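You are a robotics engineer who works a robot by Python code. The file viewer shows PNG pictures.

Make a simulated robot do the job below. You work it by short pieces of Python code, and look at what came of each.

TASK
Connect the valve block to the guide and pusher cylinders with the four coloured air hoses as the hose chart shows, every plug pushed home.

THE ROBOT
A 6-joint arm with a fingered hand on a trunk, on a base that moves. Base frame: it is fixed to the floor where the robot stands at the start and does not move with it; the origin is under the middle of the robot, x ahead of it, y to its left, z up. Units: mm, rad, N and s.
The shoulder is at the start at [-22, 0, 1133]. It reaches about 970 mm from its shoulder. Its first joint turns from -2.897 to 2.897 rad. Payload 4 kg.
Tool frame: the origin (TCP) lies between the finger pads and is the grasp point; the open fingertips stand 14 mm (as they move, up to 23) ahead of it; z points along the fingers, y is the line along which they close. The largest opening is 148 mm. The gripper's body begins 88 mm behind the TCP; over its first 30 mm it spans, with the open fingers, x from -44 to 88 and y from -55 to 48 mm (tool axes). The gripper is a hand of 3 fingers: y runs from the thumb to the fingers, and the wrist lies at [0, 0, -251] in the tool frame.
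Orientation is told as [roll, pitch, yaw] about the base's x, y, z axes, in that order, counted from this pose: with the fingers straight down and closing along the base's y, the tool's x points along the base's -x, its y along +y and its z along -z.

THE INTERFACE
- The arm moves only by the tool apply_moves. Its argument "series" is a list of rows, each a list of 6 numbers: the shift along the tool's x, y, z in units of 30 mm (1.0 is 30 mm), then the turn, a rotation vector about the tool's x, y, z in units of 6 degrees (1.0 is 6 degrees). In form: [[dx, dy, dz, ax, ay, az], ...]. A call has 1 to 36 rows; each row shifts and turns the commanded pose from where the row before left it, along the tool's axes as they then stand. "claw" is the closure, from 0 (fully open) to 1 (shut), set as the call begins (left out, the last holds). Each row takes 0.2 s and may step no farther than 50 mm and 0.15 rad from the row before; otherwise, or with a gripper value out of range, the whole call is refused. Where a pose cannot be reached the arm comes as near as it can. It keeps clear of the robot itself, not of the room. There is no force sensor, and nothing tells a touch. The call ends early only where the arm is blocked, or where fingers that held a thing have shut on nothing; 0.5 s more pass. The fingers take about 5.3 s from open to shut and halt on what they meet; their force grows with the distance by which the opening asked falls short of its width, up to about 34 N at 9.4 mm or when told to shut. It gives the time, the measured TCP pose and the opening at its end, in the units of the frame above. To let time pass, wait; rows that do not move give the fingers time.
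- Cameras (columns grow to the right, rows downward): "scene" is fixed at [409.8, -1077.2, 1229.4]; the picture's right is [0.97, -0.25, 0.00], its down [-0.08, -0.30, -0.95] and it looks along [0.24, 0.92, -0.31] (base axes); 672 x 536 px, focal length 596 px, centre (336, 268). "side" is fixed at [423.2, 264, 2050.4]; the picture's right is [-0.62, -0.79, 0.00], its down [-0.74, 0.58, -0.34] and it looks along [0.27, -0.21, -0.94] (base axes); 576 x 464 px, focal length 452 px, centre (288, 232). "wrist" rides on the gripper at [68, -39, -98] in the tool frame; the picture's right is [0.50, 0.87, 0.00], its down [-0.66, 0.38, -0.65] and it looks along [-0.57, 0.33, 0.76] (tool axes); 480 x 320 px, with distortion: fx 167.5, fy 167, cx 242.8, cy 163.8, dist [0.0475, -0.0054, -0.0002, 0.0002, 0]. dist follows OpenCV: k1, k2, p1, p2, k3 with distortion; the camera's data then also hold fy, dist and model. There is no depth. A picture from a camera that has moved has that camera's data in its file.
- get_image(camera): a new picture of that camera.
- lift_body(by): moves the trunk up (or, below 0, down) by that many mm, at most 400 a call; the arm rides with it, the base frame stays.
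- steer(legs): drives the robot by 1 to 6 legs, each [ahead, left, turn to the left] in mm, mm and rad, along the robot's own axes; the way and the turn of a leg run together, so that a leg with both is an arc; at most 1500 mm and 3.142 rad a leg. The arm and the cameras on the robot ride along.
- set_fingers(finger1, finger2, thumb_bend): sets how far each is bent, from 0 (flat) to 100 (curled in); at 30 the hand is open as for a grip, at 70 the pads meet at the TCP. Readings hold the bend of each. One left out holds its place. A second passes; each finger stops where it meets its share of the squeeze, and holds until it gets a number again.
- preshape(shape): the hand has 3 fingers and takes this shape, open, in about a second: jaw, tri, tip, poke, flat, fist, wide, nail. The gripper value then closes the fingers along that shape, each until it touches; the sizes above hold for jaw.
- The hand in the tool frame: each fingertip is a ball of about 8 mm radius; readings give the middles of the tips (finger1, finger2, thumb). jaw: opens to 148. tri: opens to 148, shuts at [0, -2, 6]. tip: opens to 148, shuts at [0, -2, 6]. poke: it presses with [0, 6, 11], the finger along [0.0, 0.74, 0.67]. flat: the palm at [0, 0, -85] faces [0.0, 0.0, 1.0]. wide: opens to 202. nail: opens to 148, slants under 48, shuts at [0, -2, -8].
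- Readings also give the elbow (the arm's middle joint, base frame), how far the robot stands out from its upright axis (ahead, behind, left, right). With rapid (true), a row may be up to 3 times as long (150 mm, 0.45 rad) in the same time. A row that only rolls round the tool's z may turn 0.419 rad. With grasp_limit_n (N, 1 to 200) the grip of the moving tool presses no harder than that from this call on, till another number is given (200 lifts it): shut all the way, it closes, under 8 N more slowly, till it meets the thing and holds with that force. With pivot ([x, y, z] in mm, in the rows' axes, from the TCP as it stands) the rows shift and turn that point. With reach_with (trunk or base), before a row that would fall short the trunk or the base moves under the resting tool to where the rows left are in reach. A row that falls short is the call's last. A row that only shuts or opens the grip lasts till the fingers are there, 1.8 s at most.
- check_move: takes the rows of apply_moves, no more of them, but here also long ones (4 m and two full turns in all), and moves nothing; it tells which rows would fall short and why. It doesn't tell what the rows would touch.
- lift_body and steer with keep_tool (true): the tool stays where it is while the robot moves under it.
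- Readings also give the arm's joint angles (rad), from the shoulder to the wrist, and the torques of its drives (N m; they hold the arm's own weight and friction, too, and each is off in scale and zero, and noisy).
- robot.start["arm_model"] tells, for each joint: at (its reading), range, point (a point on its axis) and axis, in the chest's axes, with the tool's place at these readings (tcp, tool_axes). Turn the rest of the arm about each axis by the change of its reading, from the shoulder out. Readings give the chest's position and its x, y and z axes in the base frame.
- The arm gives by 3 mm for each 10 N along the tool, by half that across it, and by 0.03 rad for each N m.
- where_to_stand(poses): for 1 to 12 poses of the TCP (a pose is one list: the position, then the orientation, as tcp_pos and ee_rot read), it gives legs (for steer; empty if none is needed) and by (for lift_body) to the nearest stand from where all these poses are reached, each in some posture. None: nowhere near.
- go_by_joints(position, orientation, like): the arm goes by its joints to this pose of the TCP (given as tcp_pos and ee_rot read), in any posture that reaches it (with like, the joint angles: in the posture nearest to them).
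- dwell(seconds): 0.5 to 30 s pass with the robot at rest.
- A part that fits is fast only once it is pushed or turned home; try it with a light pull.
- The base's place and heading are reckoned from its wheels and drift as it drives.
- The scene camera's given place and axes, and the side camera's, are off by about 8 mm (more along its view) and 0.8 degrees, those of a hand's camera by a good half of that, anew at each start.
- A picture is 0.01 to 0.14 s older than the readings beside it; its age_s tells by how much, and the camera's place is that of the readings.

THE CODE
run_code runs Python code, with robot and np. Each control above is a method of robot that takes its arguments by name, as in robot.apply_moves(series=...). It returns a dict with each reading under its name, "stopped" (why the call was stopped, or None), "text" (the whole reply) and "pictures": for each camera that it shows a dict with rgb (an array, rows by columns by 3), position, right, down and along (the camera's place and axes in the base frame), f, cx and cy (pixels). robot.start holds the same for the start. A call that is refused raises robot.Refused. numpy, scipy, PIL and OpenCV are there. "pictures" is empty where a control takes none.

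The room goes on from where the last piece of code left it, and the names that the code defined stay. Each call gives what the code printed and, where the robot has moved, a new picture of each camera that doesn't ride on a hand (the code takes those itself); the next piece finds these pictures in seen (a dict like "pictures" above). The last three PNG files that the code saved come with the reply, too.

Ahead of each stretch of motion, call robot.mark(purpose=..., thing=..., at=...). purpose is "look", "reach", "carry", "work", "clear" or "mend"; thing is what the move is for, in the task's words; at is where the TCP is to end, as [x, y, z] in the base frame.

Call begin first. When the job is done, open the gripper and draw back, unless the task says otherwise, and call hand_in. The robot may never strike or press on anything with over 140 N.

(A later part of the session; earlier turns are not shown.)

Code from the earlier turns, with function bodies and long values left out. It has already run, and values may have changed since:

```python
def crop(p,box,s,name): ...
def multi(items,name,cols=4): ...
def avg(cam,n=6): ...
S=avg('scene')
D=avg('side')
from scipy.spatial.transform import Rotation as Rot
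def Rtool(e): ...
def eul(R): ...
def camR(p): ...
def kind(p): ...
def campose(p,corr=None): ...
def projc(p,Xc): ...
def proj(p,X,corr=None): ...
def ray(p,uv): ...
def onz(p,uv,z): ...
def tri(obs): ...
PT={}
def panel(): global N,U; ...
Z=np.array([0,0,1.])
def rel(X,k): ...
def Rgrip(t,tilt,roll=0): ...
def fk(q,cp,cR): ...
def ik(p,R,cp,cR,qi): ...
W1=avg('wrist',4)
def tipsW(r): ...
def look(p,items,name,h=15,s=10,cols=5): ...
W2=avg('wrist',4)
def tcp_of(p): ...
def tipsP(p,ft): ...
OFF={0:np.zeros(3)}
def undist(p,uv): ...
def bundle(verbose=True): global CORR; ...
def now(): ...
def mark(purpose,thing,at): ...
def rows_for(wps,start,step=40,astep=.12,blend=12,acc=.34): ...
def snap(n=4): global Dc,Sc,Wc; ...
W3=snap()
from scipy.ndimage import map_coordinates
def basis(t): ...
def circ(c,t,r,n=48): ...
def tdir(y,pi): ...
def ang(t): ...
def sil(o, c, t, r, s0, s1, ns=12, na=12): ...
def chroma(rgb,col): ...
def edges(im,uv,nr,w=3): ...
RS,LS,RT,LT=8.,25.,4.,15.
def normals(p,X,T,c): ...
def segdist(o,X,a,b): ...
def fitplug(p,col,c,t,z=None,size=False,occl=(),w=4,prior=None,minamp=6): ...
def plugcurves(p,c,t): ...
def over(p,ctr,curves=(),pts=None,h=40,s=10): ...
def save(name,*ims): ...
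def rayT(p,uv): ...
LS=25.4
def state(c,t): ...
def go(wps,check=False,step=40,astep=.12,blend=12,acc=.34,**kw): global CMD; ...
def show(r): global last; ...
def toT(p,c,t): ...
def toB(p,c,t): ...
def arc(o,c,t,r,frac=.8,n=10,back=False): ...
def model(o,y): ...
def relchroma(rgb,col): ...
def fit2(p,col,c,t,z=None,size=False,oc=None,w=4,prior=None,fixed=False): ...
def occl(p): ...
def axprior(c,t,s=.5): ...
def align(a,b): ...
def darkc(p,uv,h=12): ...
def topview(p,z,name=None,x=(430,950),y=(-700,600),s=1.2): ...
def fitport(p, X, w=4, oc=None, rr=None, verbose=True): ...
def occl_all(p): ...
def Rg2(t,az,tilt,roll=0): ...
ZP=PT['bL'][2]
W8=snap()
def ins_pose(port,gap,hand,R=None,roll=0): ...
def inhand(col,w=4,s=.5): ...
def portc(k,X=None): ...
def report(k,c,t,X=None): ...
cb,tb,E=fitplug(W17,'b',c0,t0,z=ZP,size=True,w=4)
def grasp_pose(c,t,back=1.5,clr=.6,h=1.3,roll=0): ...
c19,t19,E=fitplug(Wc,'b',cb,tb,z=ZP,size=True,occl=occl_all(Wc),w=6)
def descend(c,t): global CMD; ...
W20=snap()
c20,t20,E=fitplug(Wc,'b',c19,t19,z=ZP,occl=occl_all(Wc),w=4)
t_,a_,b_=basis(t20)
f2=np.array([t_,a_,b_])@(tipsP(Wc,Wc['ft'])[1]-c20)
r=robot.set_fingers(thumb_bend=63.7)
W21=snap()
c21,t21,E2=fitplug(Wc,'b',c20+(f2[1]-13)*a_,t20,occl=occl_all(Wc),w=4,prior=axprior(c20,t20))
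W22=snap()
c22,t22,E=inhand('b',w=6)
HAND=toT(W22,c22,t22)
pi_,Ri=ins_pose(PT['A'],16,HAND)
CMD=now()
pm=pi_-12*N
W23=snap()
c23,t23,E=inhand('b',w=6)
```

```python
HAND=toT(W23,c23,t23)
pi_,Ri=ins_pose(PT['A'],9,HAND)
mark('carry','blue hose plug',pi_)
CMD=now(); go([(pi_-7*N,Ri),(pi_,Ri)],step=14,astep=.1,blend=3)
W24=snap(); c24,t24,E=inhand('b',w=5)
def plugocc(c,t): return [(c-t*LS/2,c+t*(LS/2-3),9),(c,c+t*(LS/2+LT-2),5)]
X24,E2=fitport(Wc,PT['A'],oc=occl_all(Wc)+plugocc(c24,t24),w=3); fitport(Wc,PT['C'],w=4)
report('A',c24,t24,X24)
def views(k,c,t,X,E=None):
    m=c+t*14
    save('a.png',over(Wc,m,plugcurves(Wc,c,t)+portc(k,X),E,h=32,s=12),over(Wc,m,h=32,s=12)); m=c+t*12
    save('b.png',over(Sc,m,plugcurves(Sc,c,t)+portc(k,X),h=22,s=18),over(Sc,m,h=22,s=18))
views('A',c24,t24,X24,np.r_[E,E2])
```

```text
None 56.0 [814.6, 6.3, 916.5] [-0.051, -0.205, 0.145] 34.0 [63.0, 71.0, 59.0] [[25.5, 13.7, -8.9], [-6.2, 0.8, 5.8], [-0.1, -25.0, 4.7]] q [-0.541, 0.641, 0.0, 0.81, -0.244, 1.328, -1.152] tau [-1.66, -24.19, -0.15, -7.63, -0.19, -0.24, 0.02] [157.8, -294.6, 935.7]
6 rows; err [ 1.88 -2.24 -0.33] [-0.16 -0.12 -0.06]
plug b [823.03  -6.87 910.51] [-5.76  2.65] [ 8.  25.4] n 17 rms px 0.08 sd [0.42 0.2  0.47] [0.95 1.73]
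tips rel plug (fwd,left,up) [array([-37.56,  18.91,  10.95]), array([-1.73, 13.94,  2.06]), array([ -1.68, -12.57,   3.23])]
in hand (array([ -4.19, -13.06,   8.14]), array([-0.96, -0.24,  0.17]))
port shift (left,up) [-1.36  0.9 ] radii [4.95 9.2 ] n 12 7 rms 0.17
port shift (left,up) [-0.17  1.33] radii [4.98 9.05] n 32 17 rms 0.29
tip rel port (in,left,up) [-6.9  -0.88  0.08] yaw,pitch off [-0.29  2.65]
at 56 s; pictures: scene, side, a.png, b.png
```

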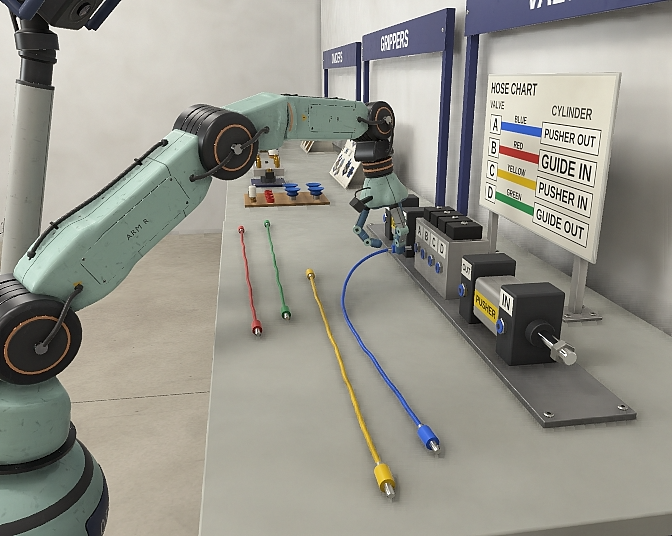

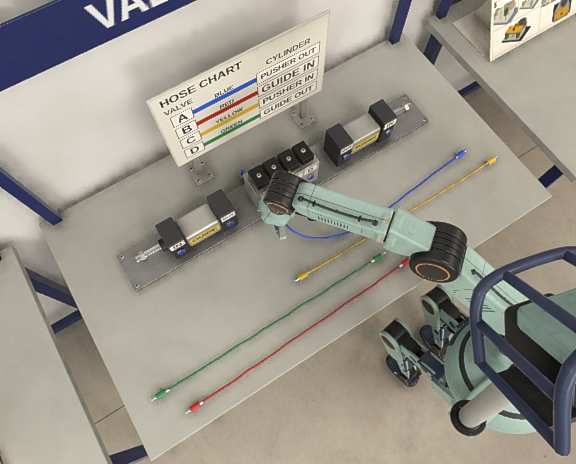

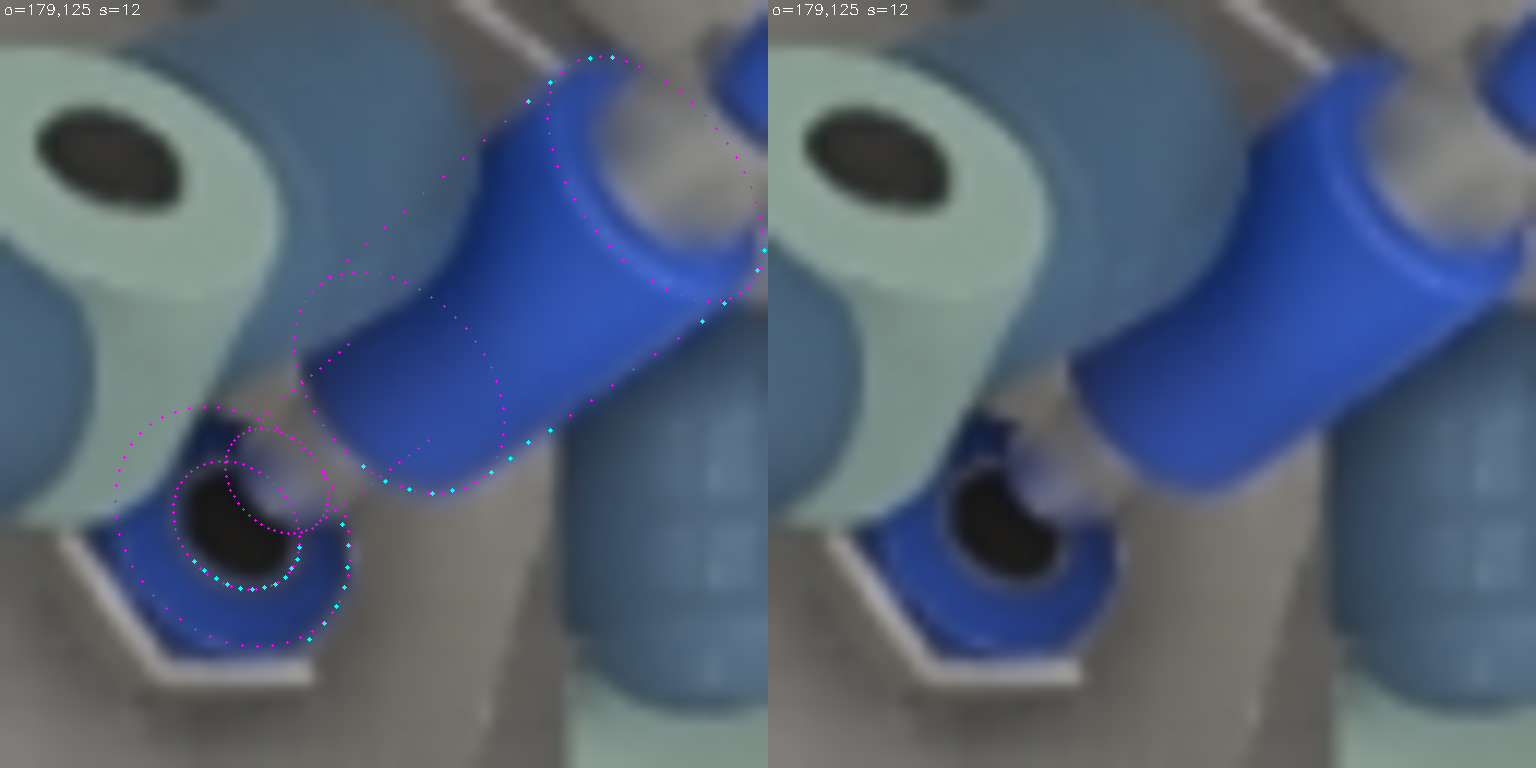

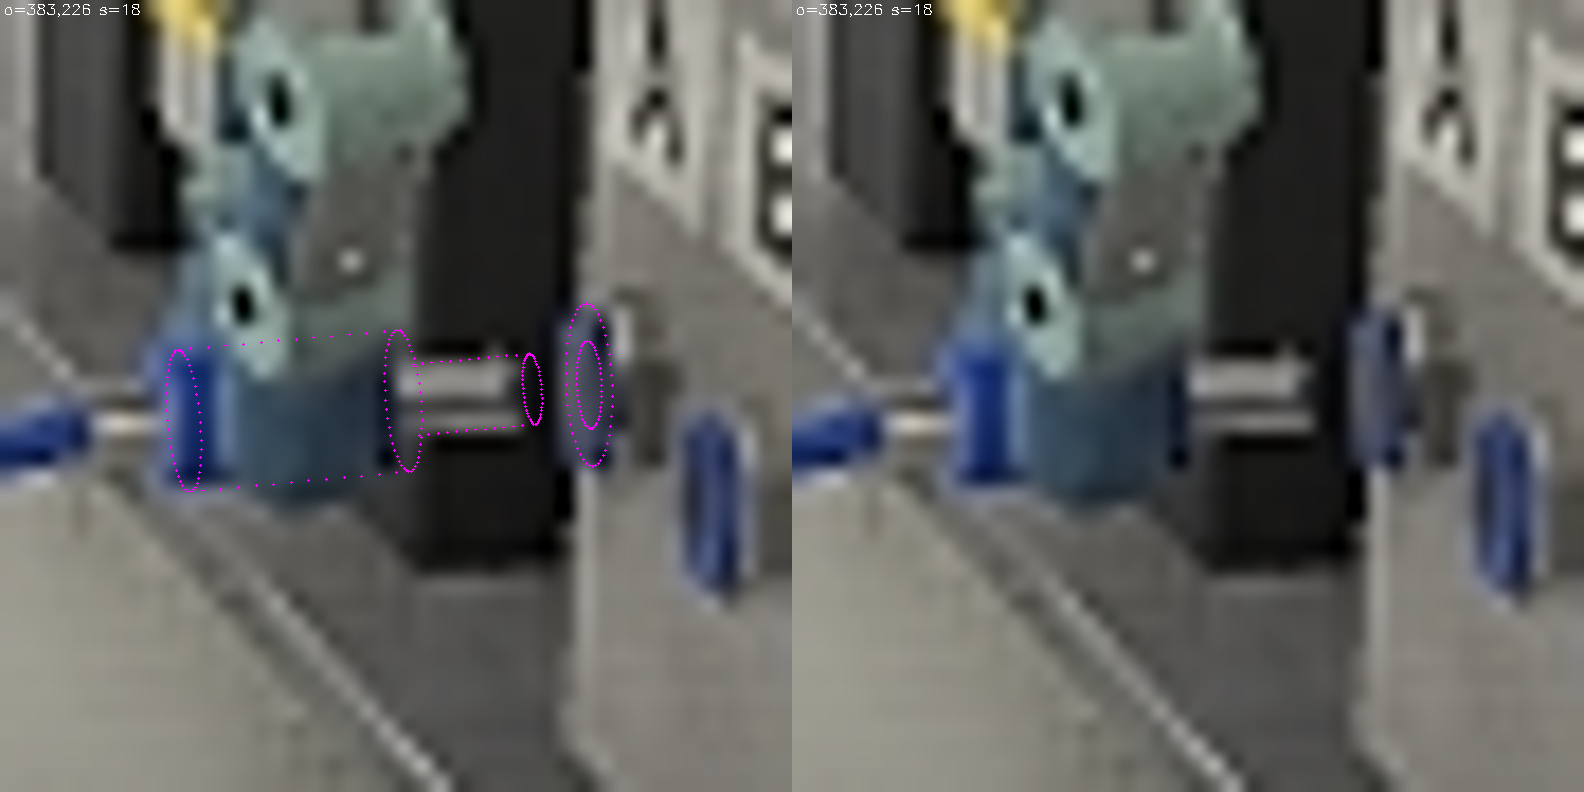

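```python
LT=14.2; HAND=toT(W24,c24,t24)
CMD=now(); mark('work','blue hose plug into valve port A',CMD[0]+22*N)
go([(CMD[0]+4*N+1.0*U-.3*Z,CMD[1]),(CMD[0]+14*N+1.0*U-.1*Z,CMD[1])],step=5,blend=1)
W25=snap(); c25,t25,E=inhand('b',w=5,s=2)
report('A',c25,t25,X24); views('A',c25,t25,X24,E)
```

```text
None 57.4 [828.4, 8.6, 915.8] [-0.051, -0.207, 0.146] 30.0 [63.0, 70.0, 60.0] [[25.5, 13.7, -8.9], [-6.1, 4.1, 6.6], [-0.2, -20.5, 3.3]] q [-0.529, 0.707, 0.0, 0.688, -0.237, 1.379, -1.176] tau [-1.69, -24.5, -0.05, -7.52, -0.19, -0.25, 0.0] [157.7, -294.6, 935.7]
5 rows; err [-0.24  1.27 -0.6 ] [-0.    0.14 -0.12]
plug b [836.78  -5.96 909.8 ] [-5.88  2.51] [ 8.  25.4] n 0 rms px nan sd [2.24 9.95 9.99] [17.19 17.19]
tips rel plug (fwd,left,up) [array([-37.56,  18.92,  10.94]), array([-2.47, 17.12,  1.12]), array([-2.87, -8.17,  4.45])]
in hand (array([ -4.19, -13.06,   8.14]), array([-0.96, -0.24,  0.17]))
tip rel port (in,left,up) [ 5.9   1.28 -0.74] yaw,pitch off [-0.41  2.51]
at 57 s; pictures: scene, side, a.png, b.png
```

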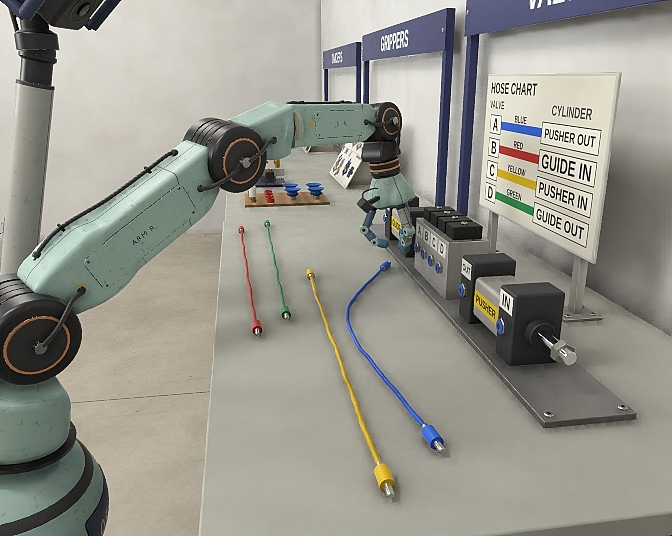

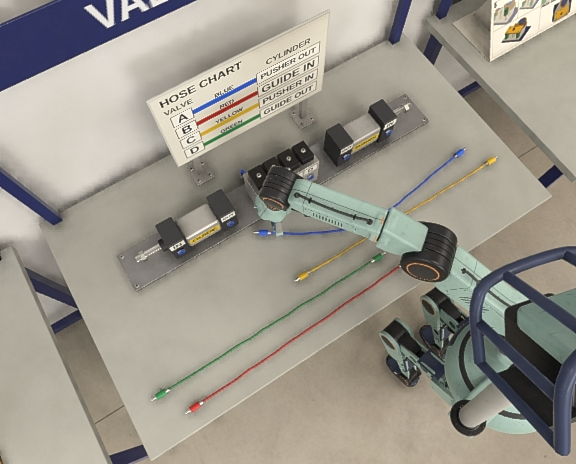

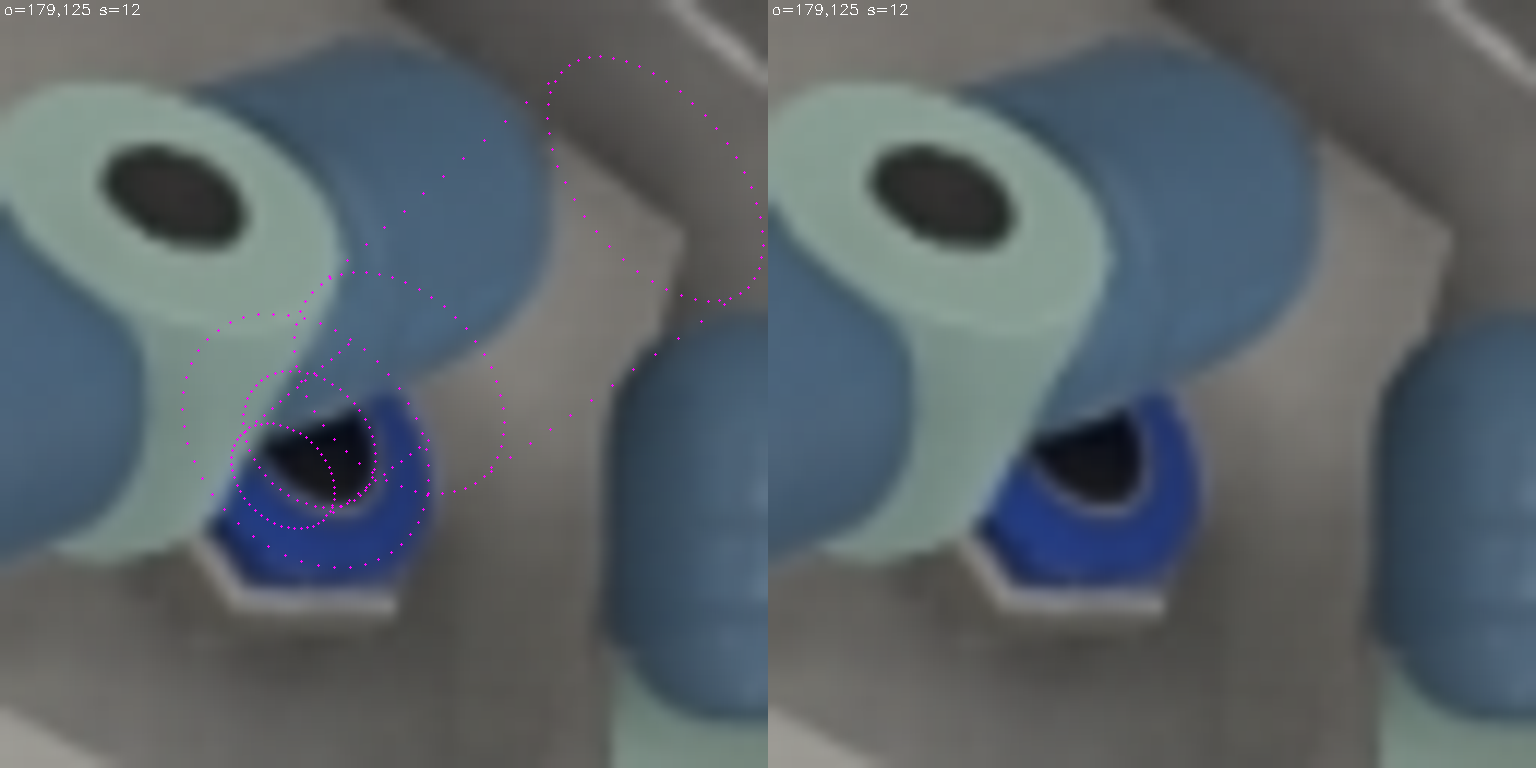

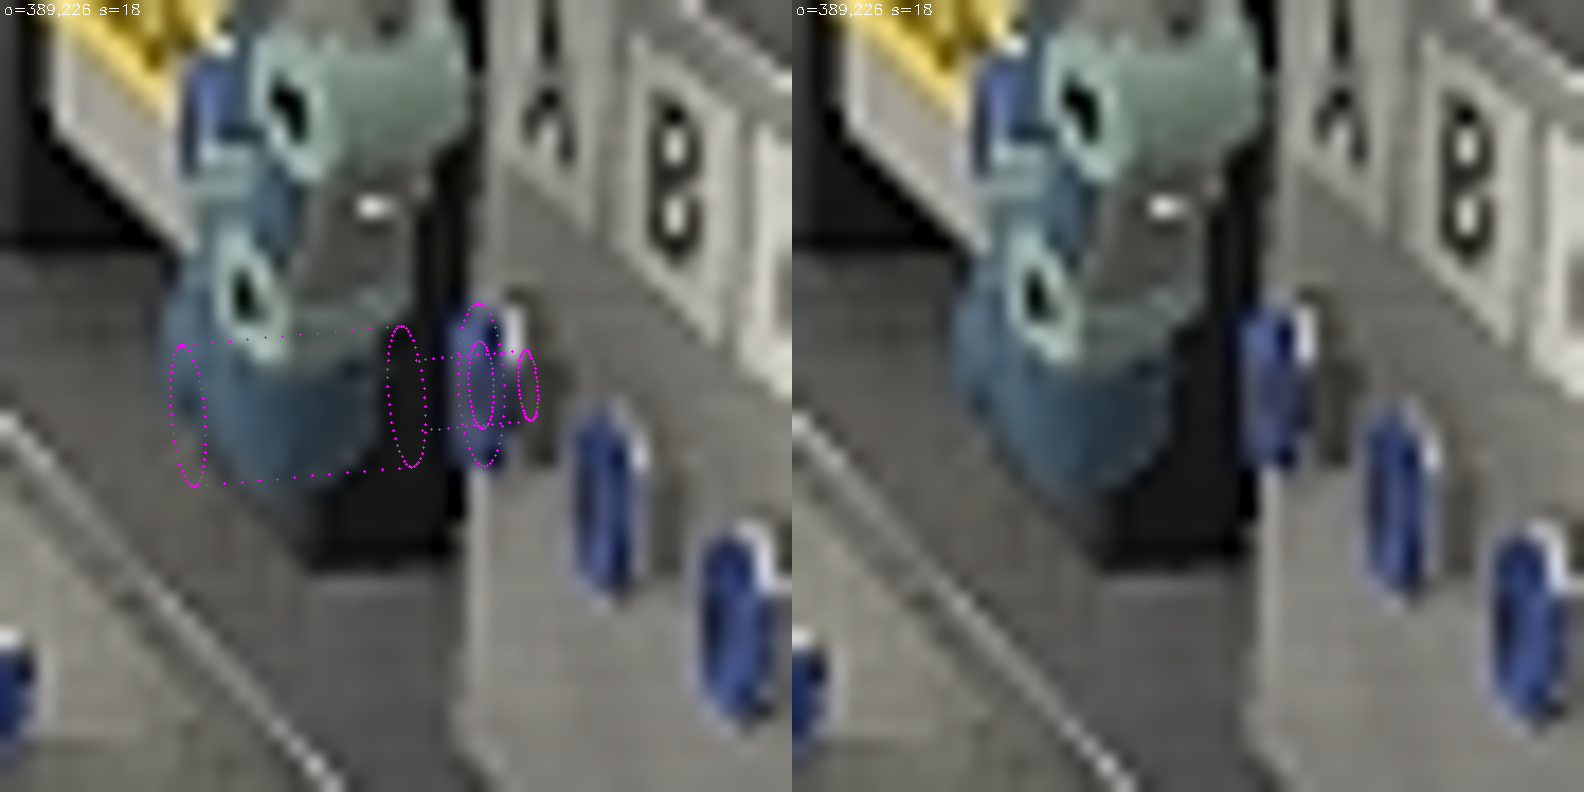

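```python
def hosepts(p,col,X0,t,ss,w=14):
    im=chroma(p['rgb'],col); out=[]
    for s_ in ss:
        X=X0+s_*t; uv=proj(p,X); tg=proj(p,X+t)-uv; n=np.array([tg[1],-tg[0]]);n/=np.linalg.norm(n)
        if not(3<uv[0]<p['rgb'].shape[1]-3 and 3<uv[1]<p['rgb'].shape[0]-3): continue
        s=np.arange(-w,w,.1); q=uv+np.outer(s,n); v=map_coordinates(im,[q[:,1]-.5,q[:,0]-.5],order=1,mode='nearest'); v=np.clip(v-(v.max()+v.min())/2,0,None)
        out.append(uv+n*(s@v)/v.sum())
    return np.array(out)
# height of the untouched yellow hose behind its left plug, from a low side view (W1) and a steep one (W3)
t_,a_,_=basis(U)
for s_ in(0,-22,-30,-40,-50,-60,-70):
    A=[];b=[]
    for p in(W1,W2,W3,W8):
        X=PT['yL']+s_*U-(0 if s_==0 else 2)*Z-(np.r_[OFF[0][:2],0] if p is W1 else 0); h=hosepts(p,'y',X,U,[0],w=20 if p in(W3,) and s_==0 else 10) if False else hosepts(p,'y',X,U,[0],w=20 if (p is W3 and s_==0) else 10)
        if len(h)==0 or p is W8: continue
        o,d=ray(p,h[0]); n=np.cross(d,U); n/=np.linalg.norm(n); A.append([n@a_,n[2]]); b.append(n@(o-X)-n[2]*(0 if s_==0 else 2))
    print(s_,np.linalg.lstsq(np.array(A),np.array(b),rcond=None)[0])
o,d=ray(S,(528+17.2,395+27.4)); X=tri([(S,(528+17.2,395+27.4)),(D,(395+33.6,90+31.2))]); print('plate corner',X)
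o,d=ray(S,(528+16.0,395+33)); k=(X[:2]-o[:2])@d[:2]/(d[:2]@d[:2]); print('its foot',o+k*d)
cy0,ty0,E=fitplug(S,'y',PT['yR'],-U,z=ZP,w=2); cb0,tb0,E2=fitplug(S,'b',PT['bR'],-U,z=ZP,w=2)
save('a.png',over(S,cy0,plugcurves(S,cy0,ty0),h=24,s=16),over(S,cb0,plugcurves(S,cb0,tb0),h=24,s=16))
def bright(p,g=.6): q=dict(p); q['rgb']=(255*(p['rgb']/255.)**g).astype(np.uint8); return q
save('b.png',over(bright(W3),PT['yL'],h=50,s=8),over(bright(W20),c20,h=33,s=12)); crop(W25,(0,0,480,320),3,'c.png')
```

```text
0 [1.18 1.18]
-22 [ 0.35 -0.22]
-30 [ 0.42 -1.04]
-40 [ 0.62 -2.04]
-50 [-0.78 -5.03]
-60 [-0.6 -5.6]
-70 [-0.36 -5.97]
plate corner [ 795.58 -571.45  856.32]
its foot [ 795.82 -571.62  849.3 ]
plug y [ 581.19 -621.37  857.29] [-95.78   0.01] [ 8.  25.4] n 42 rms px 0.34 sd [0.1  0.18 0.02] [0.64 0.06]
plug b [ 653.67 -580.16  857.29] [-96.55   0.  ] [ 8.  25.4] n 42 rms px 0.18 sd [0.09 0.19 0.02] [0.59 0.06]
at 57 s; pictures: a.png, b.png, c.png
```

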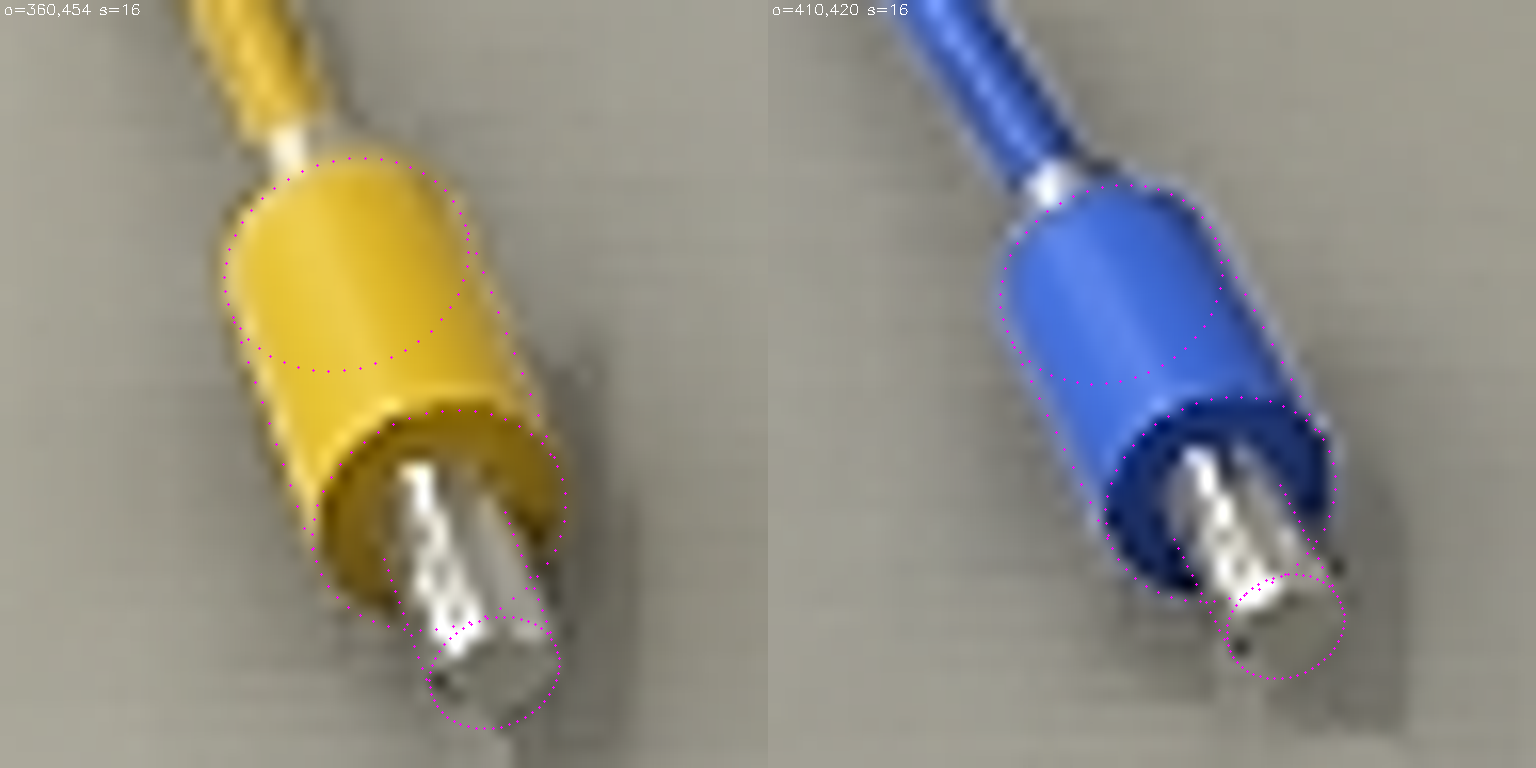

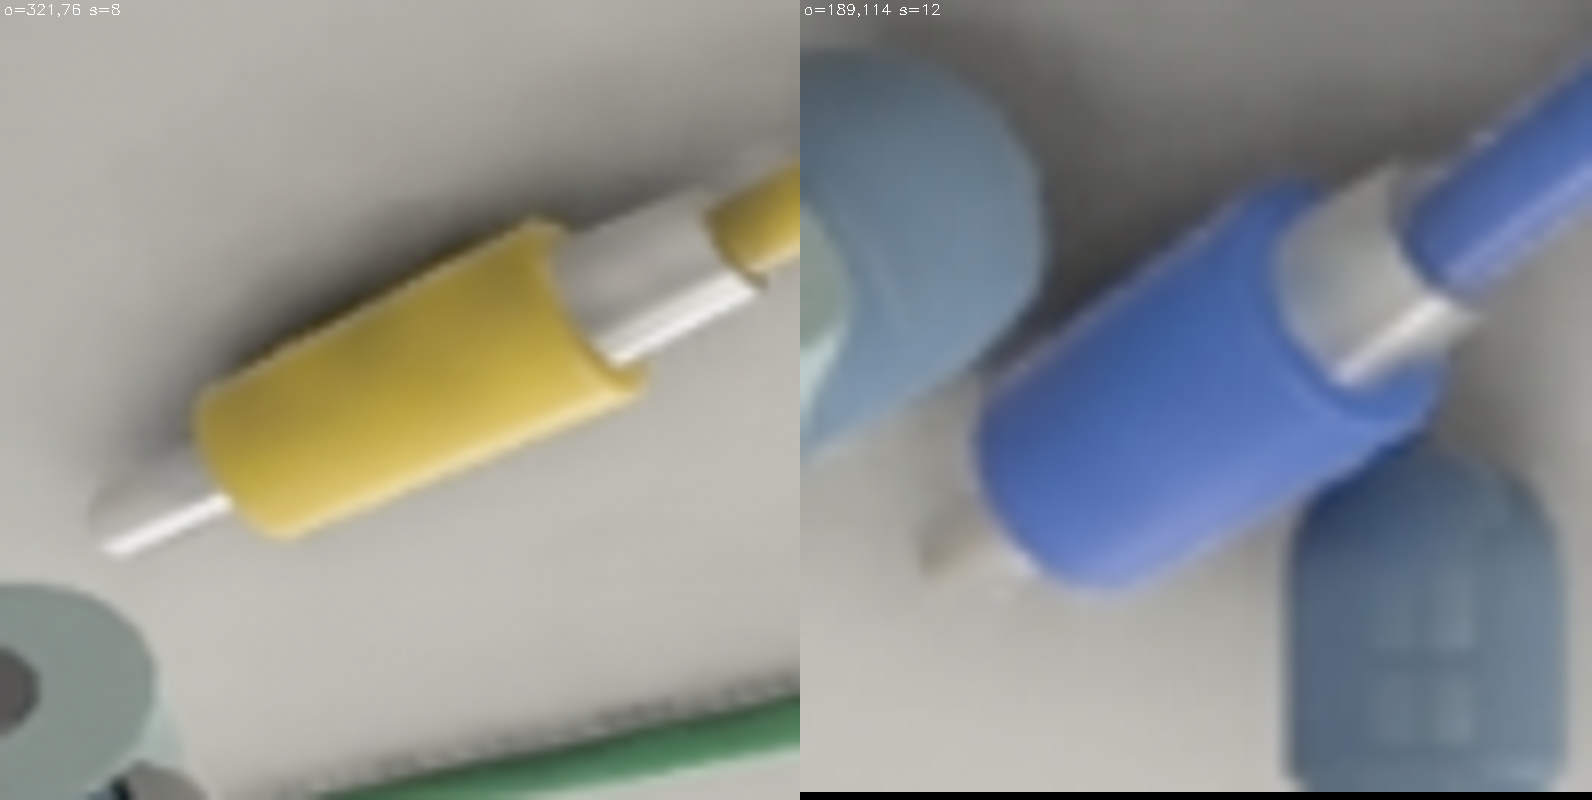

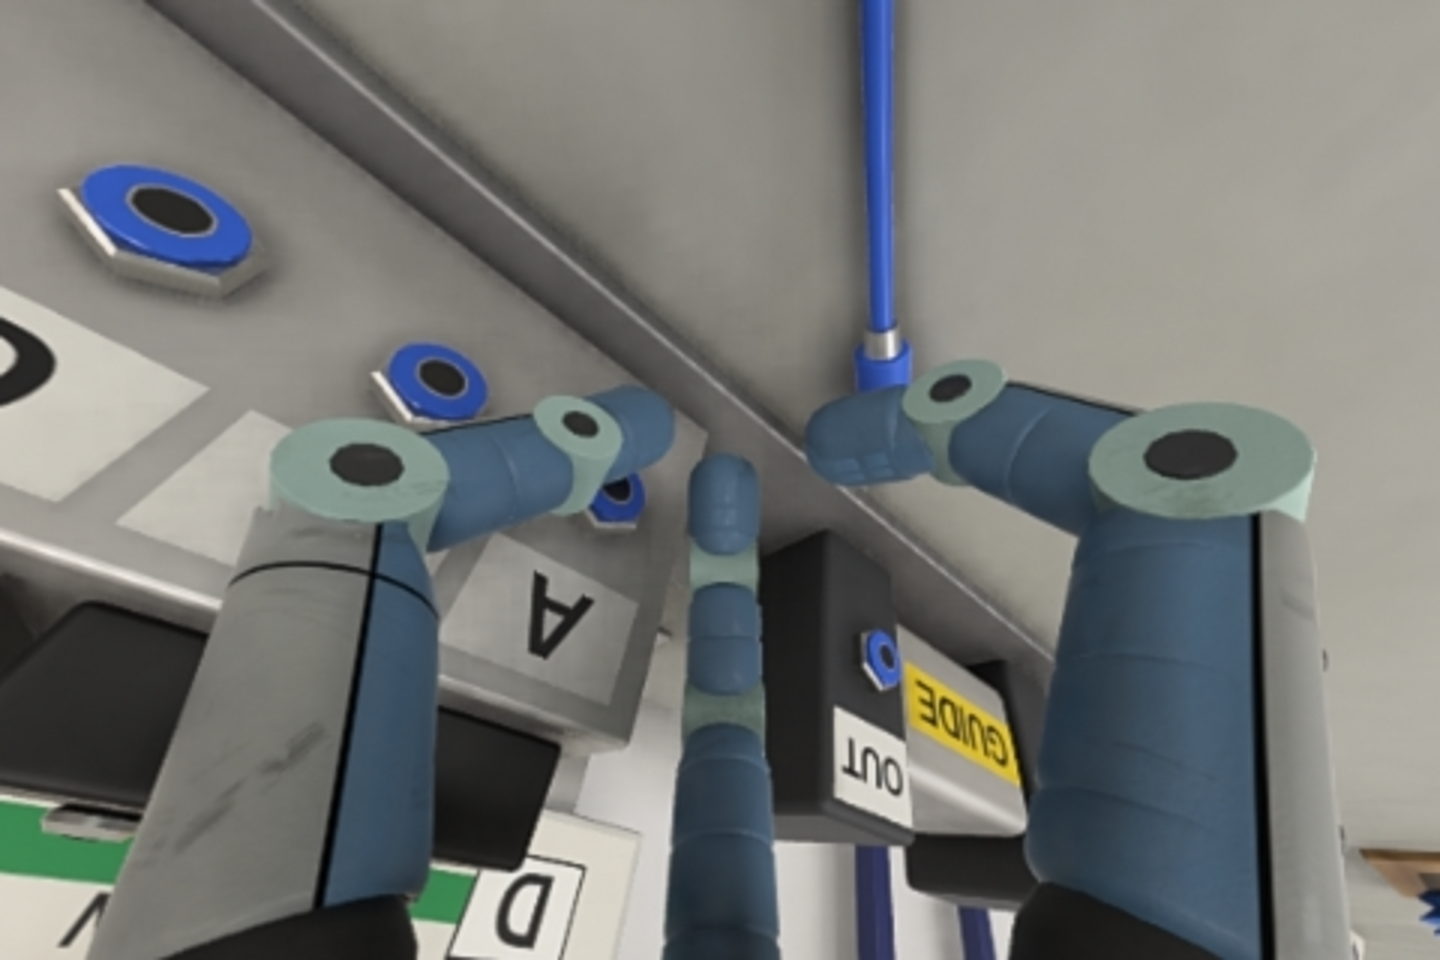

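```python
for k in 'ABC': fitport(W25,PT[k],w=4)
for k in 'BC': fitport(W24,PT[k],w=4)
c0=(onz(Sc,(385.5,266),ZP)+onz(Dc,(263.5,232.7),ZP))/2; print(c0)
rear=onz(W25,(882/3,333/3),ZP); hose=onz(W25,(880/3,200/3),ZP-3); t0=(rear-hose)*[1,1,0]; t0/=np.linalg.norm(t0); c0=rear+21*t0; print(c0,np.degrees(ang(t0)))
cb,tb,E=fitplug(Sc,'b',c0,t0,z=ZP,w=2); fitplug(Dc,'b',c0,t0,z=ZP,w=2)
def boxes():
    g=lambda k:rel(PT[k],'A')[1]
    B={'valve':([9.8,g('D')-28,-51],[90,28,55]),'coil':([20,g('D')-18,55],[75,18,83]),'plate':([-9,-560,-62],[110,430,-52])}
    for k in('GI','GO','PO','PI'): B[k+'cap']=([9.4,g(k)-21,-51],[85,g(k)+21,55])
    for k in('GI','GO','PO','PI','A','B','C','D'): B[k]=([0,g(k)-11,-11],[10,g(k)+11,11])
    return B
def spheres(p,R,r2=7.5,rt=33):
    out=[]
    for nm,az,r in(('F2',150,r2),('T',270,rt)):
        e=np.array([np.cos(np.radians(az)),np.sin(np.radians(az)),0])
        out+=[(nm+'tip',e*r+[0,0,6],8.5),(nm+'dip',e*(20+.667*r)+[0,0,-6.1-.25*r],10),(nm+'pip',e*(34+.727*r)+[0,0,-36.4-.21*r],11),(nm+'base',e*38+[0,0,-85],13)]
    e=np.array([.866,.5,0]); out+=[('F1tip',e*29+[0,0,-9],8.5),('F1dip',e*50+[0,0,-14],10),('F1pip',e*62+[0,0,-45],11),('cam',np.array([71,-41,-102.]),20)]
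    return [(n,p+R@c,r) for n,c,r in out]
def clearance(p,R,n=4,**kw):
    res=[]
    for nm,c,r in spheres(p,R,**kw):
        x=rel(c,'A')
        for b,(lo,hi) in boxes().items(): res.append((round(float(np.linalg.norm(x-np.clip(x,lo,hi))-r),1),nm,b))
    return sorted(res)[:n]
pg,Rg=grasp_pose(cb,t0); print(pg,clearance(pg,Rg),clearance(pg+18*Z,Rg))
save('a.png',over(Sc,cb,plugcurves(Sc,cb,t0),h=20,s=16),over(Dc,cb,plugcurves(Dc,cb,t0),h=20,s=16),over(W25,cb,plugcurves(W25,cb,t0),h=40,s=8))
```

```text
port shift (left,up) [-0.77  1.49] radii [4.95 9.2 ] n 7 7 rms 0.17
port shift (left,up) [-0.48  1.21] radii [4.96 9.17] n 32 18 rms 0.21
port shift (left,up) [-0.31  1.31] radii [5.03 9.13] n 32 17 rms 0.34
port shift (left,up) [-0.7  1.3] radii [4.95 9.18] n 19 13 rms 0.27
port shift (left,up) [-0.17  1.33] radii [4.98 9.05] n 32 17 rms 0.29
[813.42  49.62 857.29]
[816.07  50.53 857.29] [50.94  0.  ]
plug b [812.1   47.25 857.29] [52.92  0.  ] [ 8.  25.4] n 40 rms px 0.19 sd [0.39 0.6  0.02] [1.31 0.06]
plug b [812.41  49.61 857.29] [50.4  0. ] [ 8.  25.4] n 40 rms px 0.12 sd [0.21 0.22 0.02] [1.44 0.06]
[798.29  48.   863.13] [(8.6, 'Tpip', 'A'), (14.5, 'Tpip', 'valve'), (14.8, 'Ttip', 'plate'), (17.6, 'Tdip', 'plate')] [(9.3, 'Tpip', 'A'), (14.5, 'Tpip', 'valve'), (21.5, 'Ttip', 'plate'), (25.3, 'Tdip', 'A')]
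at 57 s; pictures: a.png
```

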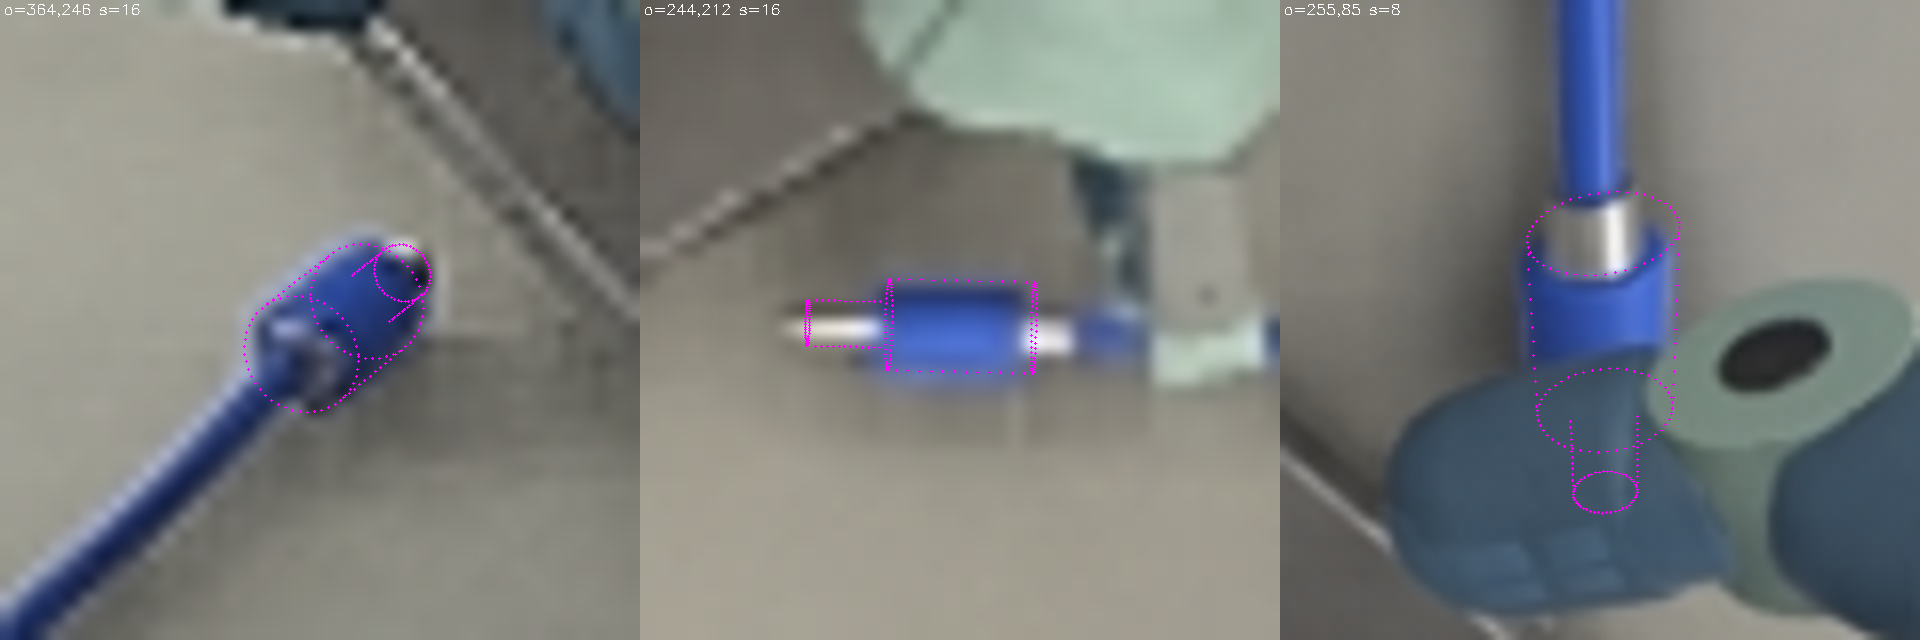

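```python
def pathclear(wps,**kw):
    rows=rows_for(wps,CMD,step=6,astep=.03,blend=4); p,R=CMD; best=(99,)
    for r in rows:
        p=p+R@np.array(r[:3])*30; R=R@Rot.from_rotvec(np.radians(np.array(r[3:])*6)).as_matrix(); best=min(best,clearance(p,R,1,**kw)[0])
    return best
cb=np.array([814.5,49.5,ZP]); tb=t0
pg,Rg=grasp_pose(cb,tb)
CMD=now(); wps=[(CMD[0]-22*N+6*U,CMD[1]),(pg+16*Z,Rg)]; print(pathclear(wps)); assert pathclear(wps)[0]>3
mark('mend','blue hose plug',pg)
r=robot.set_fingers(thumb_bend=57.3); show(r)
go(wps,astep=.1,step=25,blend=6,grasp_limit_n=24)
W26=snap(); c26,t26,E=fitplug(Wc,'b',cb,tb,z=ZP,size=True,occl=occl_all(Wc),w=6); state(c26,t26)
save('a.png',over(Wc,c26,plugcurves(Wc,c26,t26),E,h=50,s=8),over(Sc,cb,h=20,s=20))
```

```text
(6.8, 'Tpip', 'A')
None 58.3 [828.3, 8.7, 915.7] [-0.051, -0.207, 0.146] 39.4 [63.0, 70.0, 57.0] [[25.5, 13.7, -8.9], [-6.1, 4.1, 6.6], [0.3, -32.0, 5.7]] q [-0.531, 0.707, 0.0, 0.689, -0.237, 1.379, -1.176] tau [-1.89, -24.3, -0.2, -7.91, -0.14, -0.18, 0.0] [157.8, -294.6, 935.7]
None 61.5 [799.5, 52.0, 880.6] [-0.076, -0.259, 1.181] 39.4 [63.0, 70.0, 57.0] [[25.5, 13.7, -8.9], [-6.1, 4.1, 6.6], [0.3, -32.0, 5.7]] q [-0.518, 0.611, 0.0, 0.981, -0.012, 1.105, -2.244] tau [-1.65, -23.04, -0.27, -8.14, 0.0, -0.28, 0.0] [157.8, -294.5, 935.7]
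14 rows; err [-0.12  2.17 -1.21] [ 0.03 -0.46  0.14]
plug b [813.19  50.02 857.29] [51.15 -0.  ] [ 7.89 25.08] n 37 rms px 0.13 sd [0.08 0.1  0.02] [0.42 0.06]
tips rel plug (fwd,left,up) [array([-35.68,  17.52,  21.71]), array([ 0.27, 16.92, 15.49]), array([  3.65, -19.53,  17.57])]
at 62 s; pictures: scene, side, a.png
```

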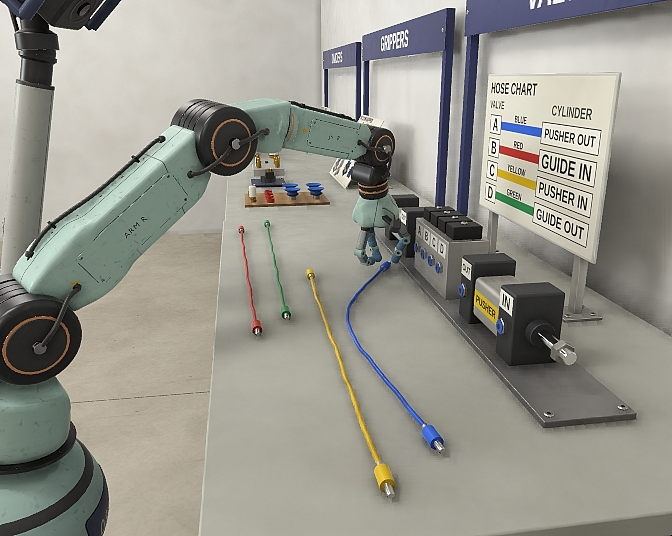

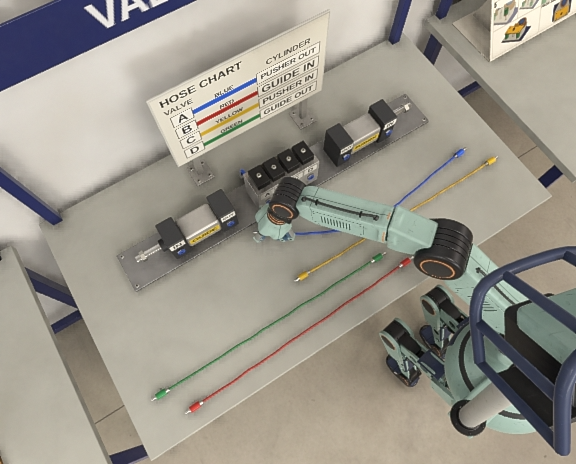

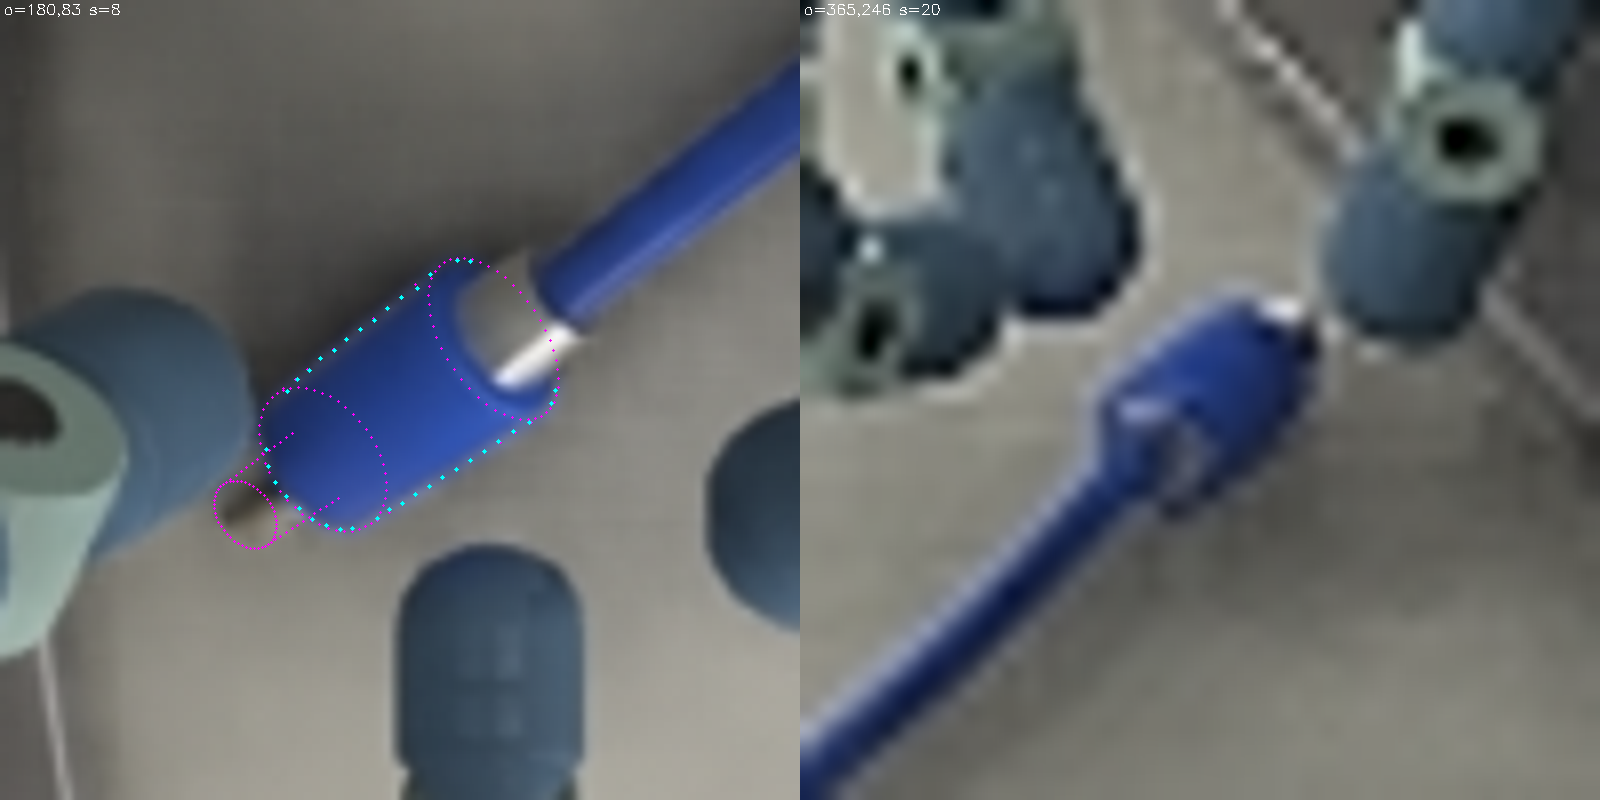

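```python
TH=np.radians(17)
def descend(c,t,h=.2,back=2.0):
    global CMD
    pg,Rg=grasp_pose(c,t,back=back,clr=.2,h=h,roll=.02); CMD=now(); go([(pg,Rg)],step=8); return pg
def pinch(col,c,t,num=64.5):
    global HAND,Wpre,Wg
    Wpre=snap(); c1,t1,E=fitplug(Wc,col,c,t,z=ZP,occl=occl_all(Wc),w=4); state(c1,t1)
    t_,a_,b_=basis(t1); f2=np.array([t_,a_,b_])@(tipsP(Wc,Wc['ft'])[1]-c1)
    save('a.png',over(Wpre,c1,plugcurves(Wpre,c1,t1),E,h=40,s=10))
    assert f2[2]<2.2 and abs(f2[0]+2.5)<2.5 and f2[1]<19.5
    r=robot.set_fingers(thumb_bend=num); show(r)
    Wg=snap(); c2,t2,E2=fitplug(Wc,col,c1+(f2[1]-16.5)*a_,t1,occl=occl_all(Wc),w=5,prior=axprior(c1,t1)); state(c2,t2)
    HAND=toT(Wc,c2,t2); print(HAND)
    save('a.png',over(Wpre,c1,plugcurves(Wpre,c1,t1),E,h=40,s=10),over(Wc,c1,plugcurves(Wc,c2,t2),E2,h=40,s=10)); save('b.png',over(Sc,c2,h=22,s=20))
descend(c26,t26); pinch('b',c26,t26)
```

```text
None 63.0 [798.8, 48.4, 863.4] [-0.058, -0.297, 1.176] 39.5 [63.0, 70.0, 57.0] [[25.5, 13.7, -8.9], [-6.1, 4.1, 6.6], [0.3, -32.0, 5.7]] q [-0.496, 0.592, 0.0, 1.065, 0.045, 1.021, -2.285] tau [-1.06, -22.06, -0.19, -6.81, -0.15, -0.18, 0.01] [157.6, -294.6, 935.7]
5 rows; err [-1.46 -1.8   1.31] [ 0.32  0.12 -0.05]
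plug b [812.17  48.72 857.29] [50.88 -0.  ] [ 8.  25.4] n 35 rms px 0.22 sd [0.09 0.12 0.02] [0.49 0.06]
tips rel plug (fwd,left,up) [array([-39.16,  16.73,   6.01]), array([-3.03, 16.48,  0.94]), array([  0.47, -20.01,   2.01])]
None 64.1 [798.8, 46.5, 865.8] [-0.065, -0.294, 1.176] 32.7 [63.0, 70.0, 64.0] [[25.5, 13.7, -8.9], [-6.1, 4.1, 6.6], [0.3, -23.4, 7.7]] q [-0.497, 0.59, 0.0, 1.066, 0.04, 1.019, -2.283] tau [-2.11, -19.79, -0.3, -5.44, 0.2, 0.07, 0.05] [157.5, -294.8, 935.7]
plug b [812.5   49.05 856.81] [51.   -0.62] [ 8.  25.4] n 19 rms px 0.15 sd [0.15 0.65 0.55] [1.06 1.54]
tips rel plug (fwd,left,up) [array([-39.3 ,  14.41,   7.05]), array([-3.12, 13.95,  2.41]), array([ -1.46, -14.24,   1.25])]
(array([-4.48, -9.99,  9.6 ]), array([-0.92, -0.26,  0.31]))
at 64 s; pictures: scene, side, a.png, b.png
```

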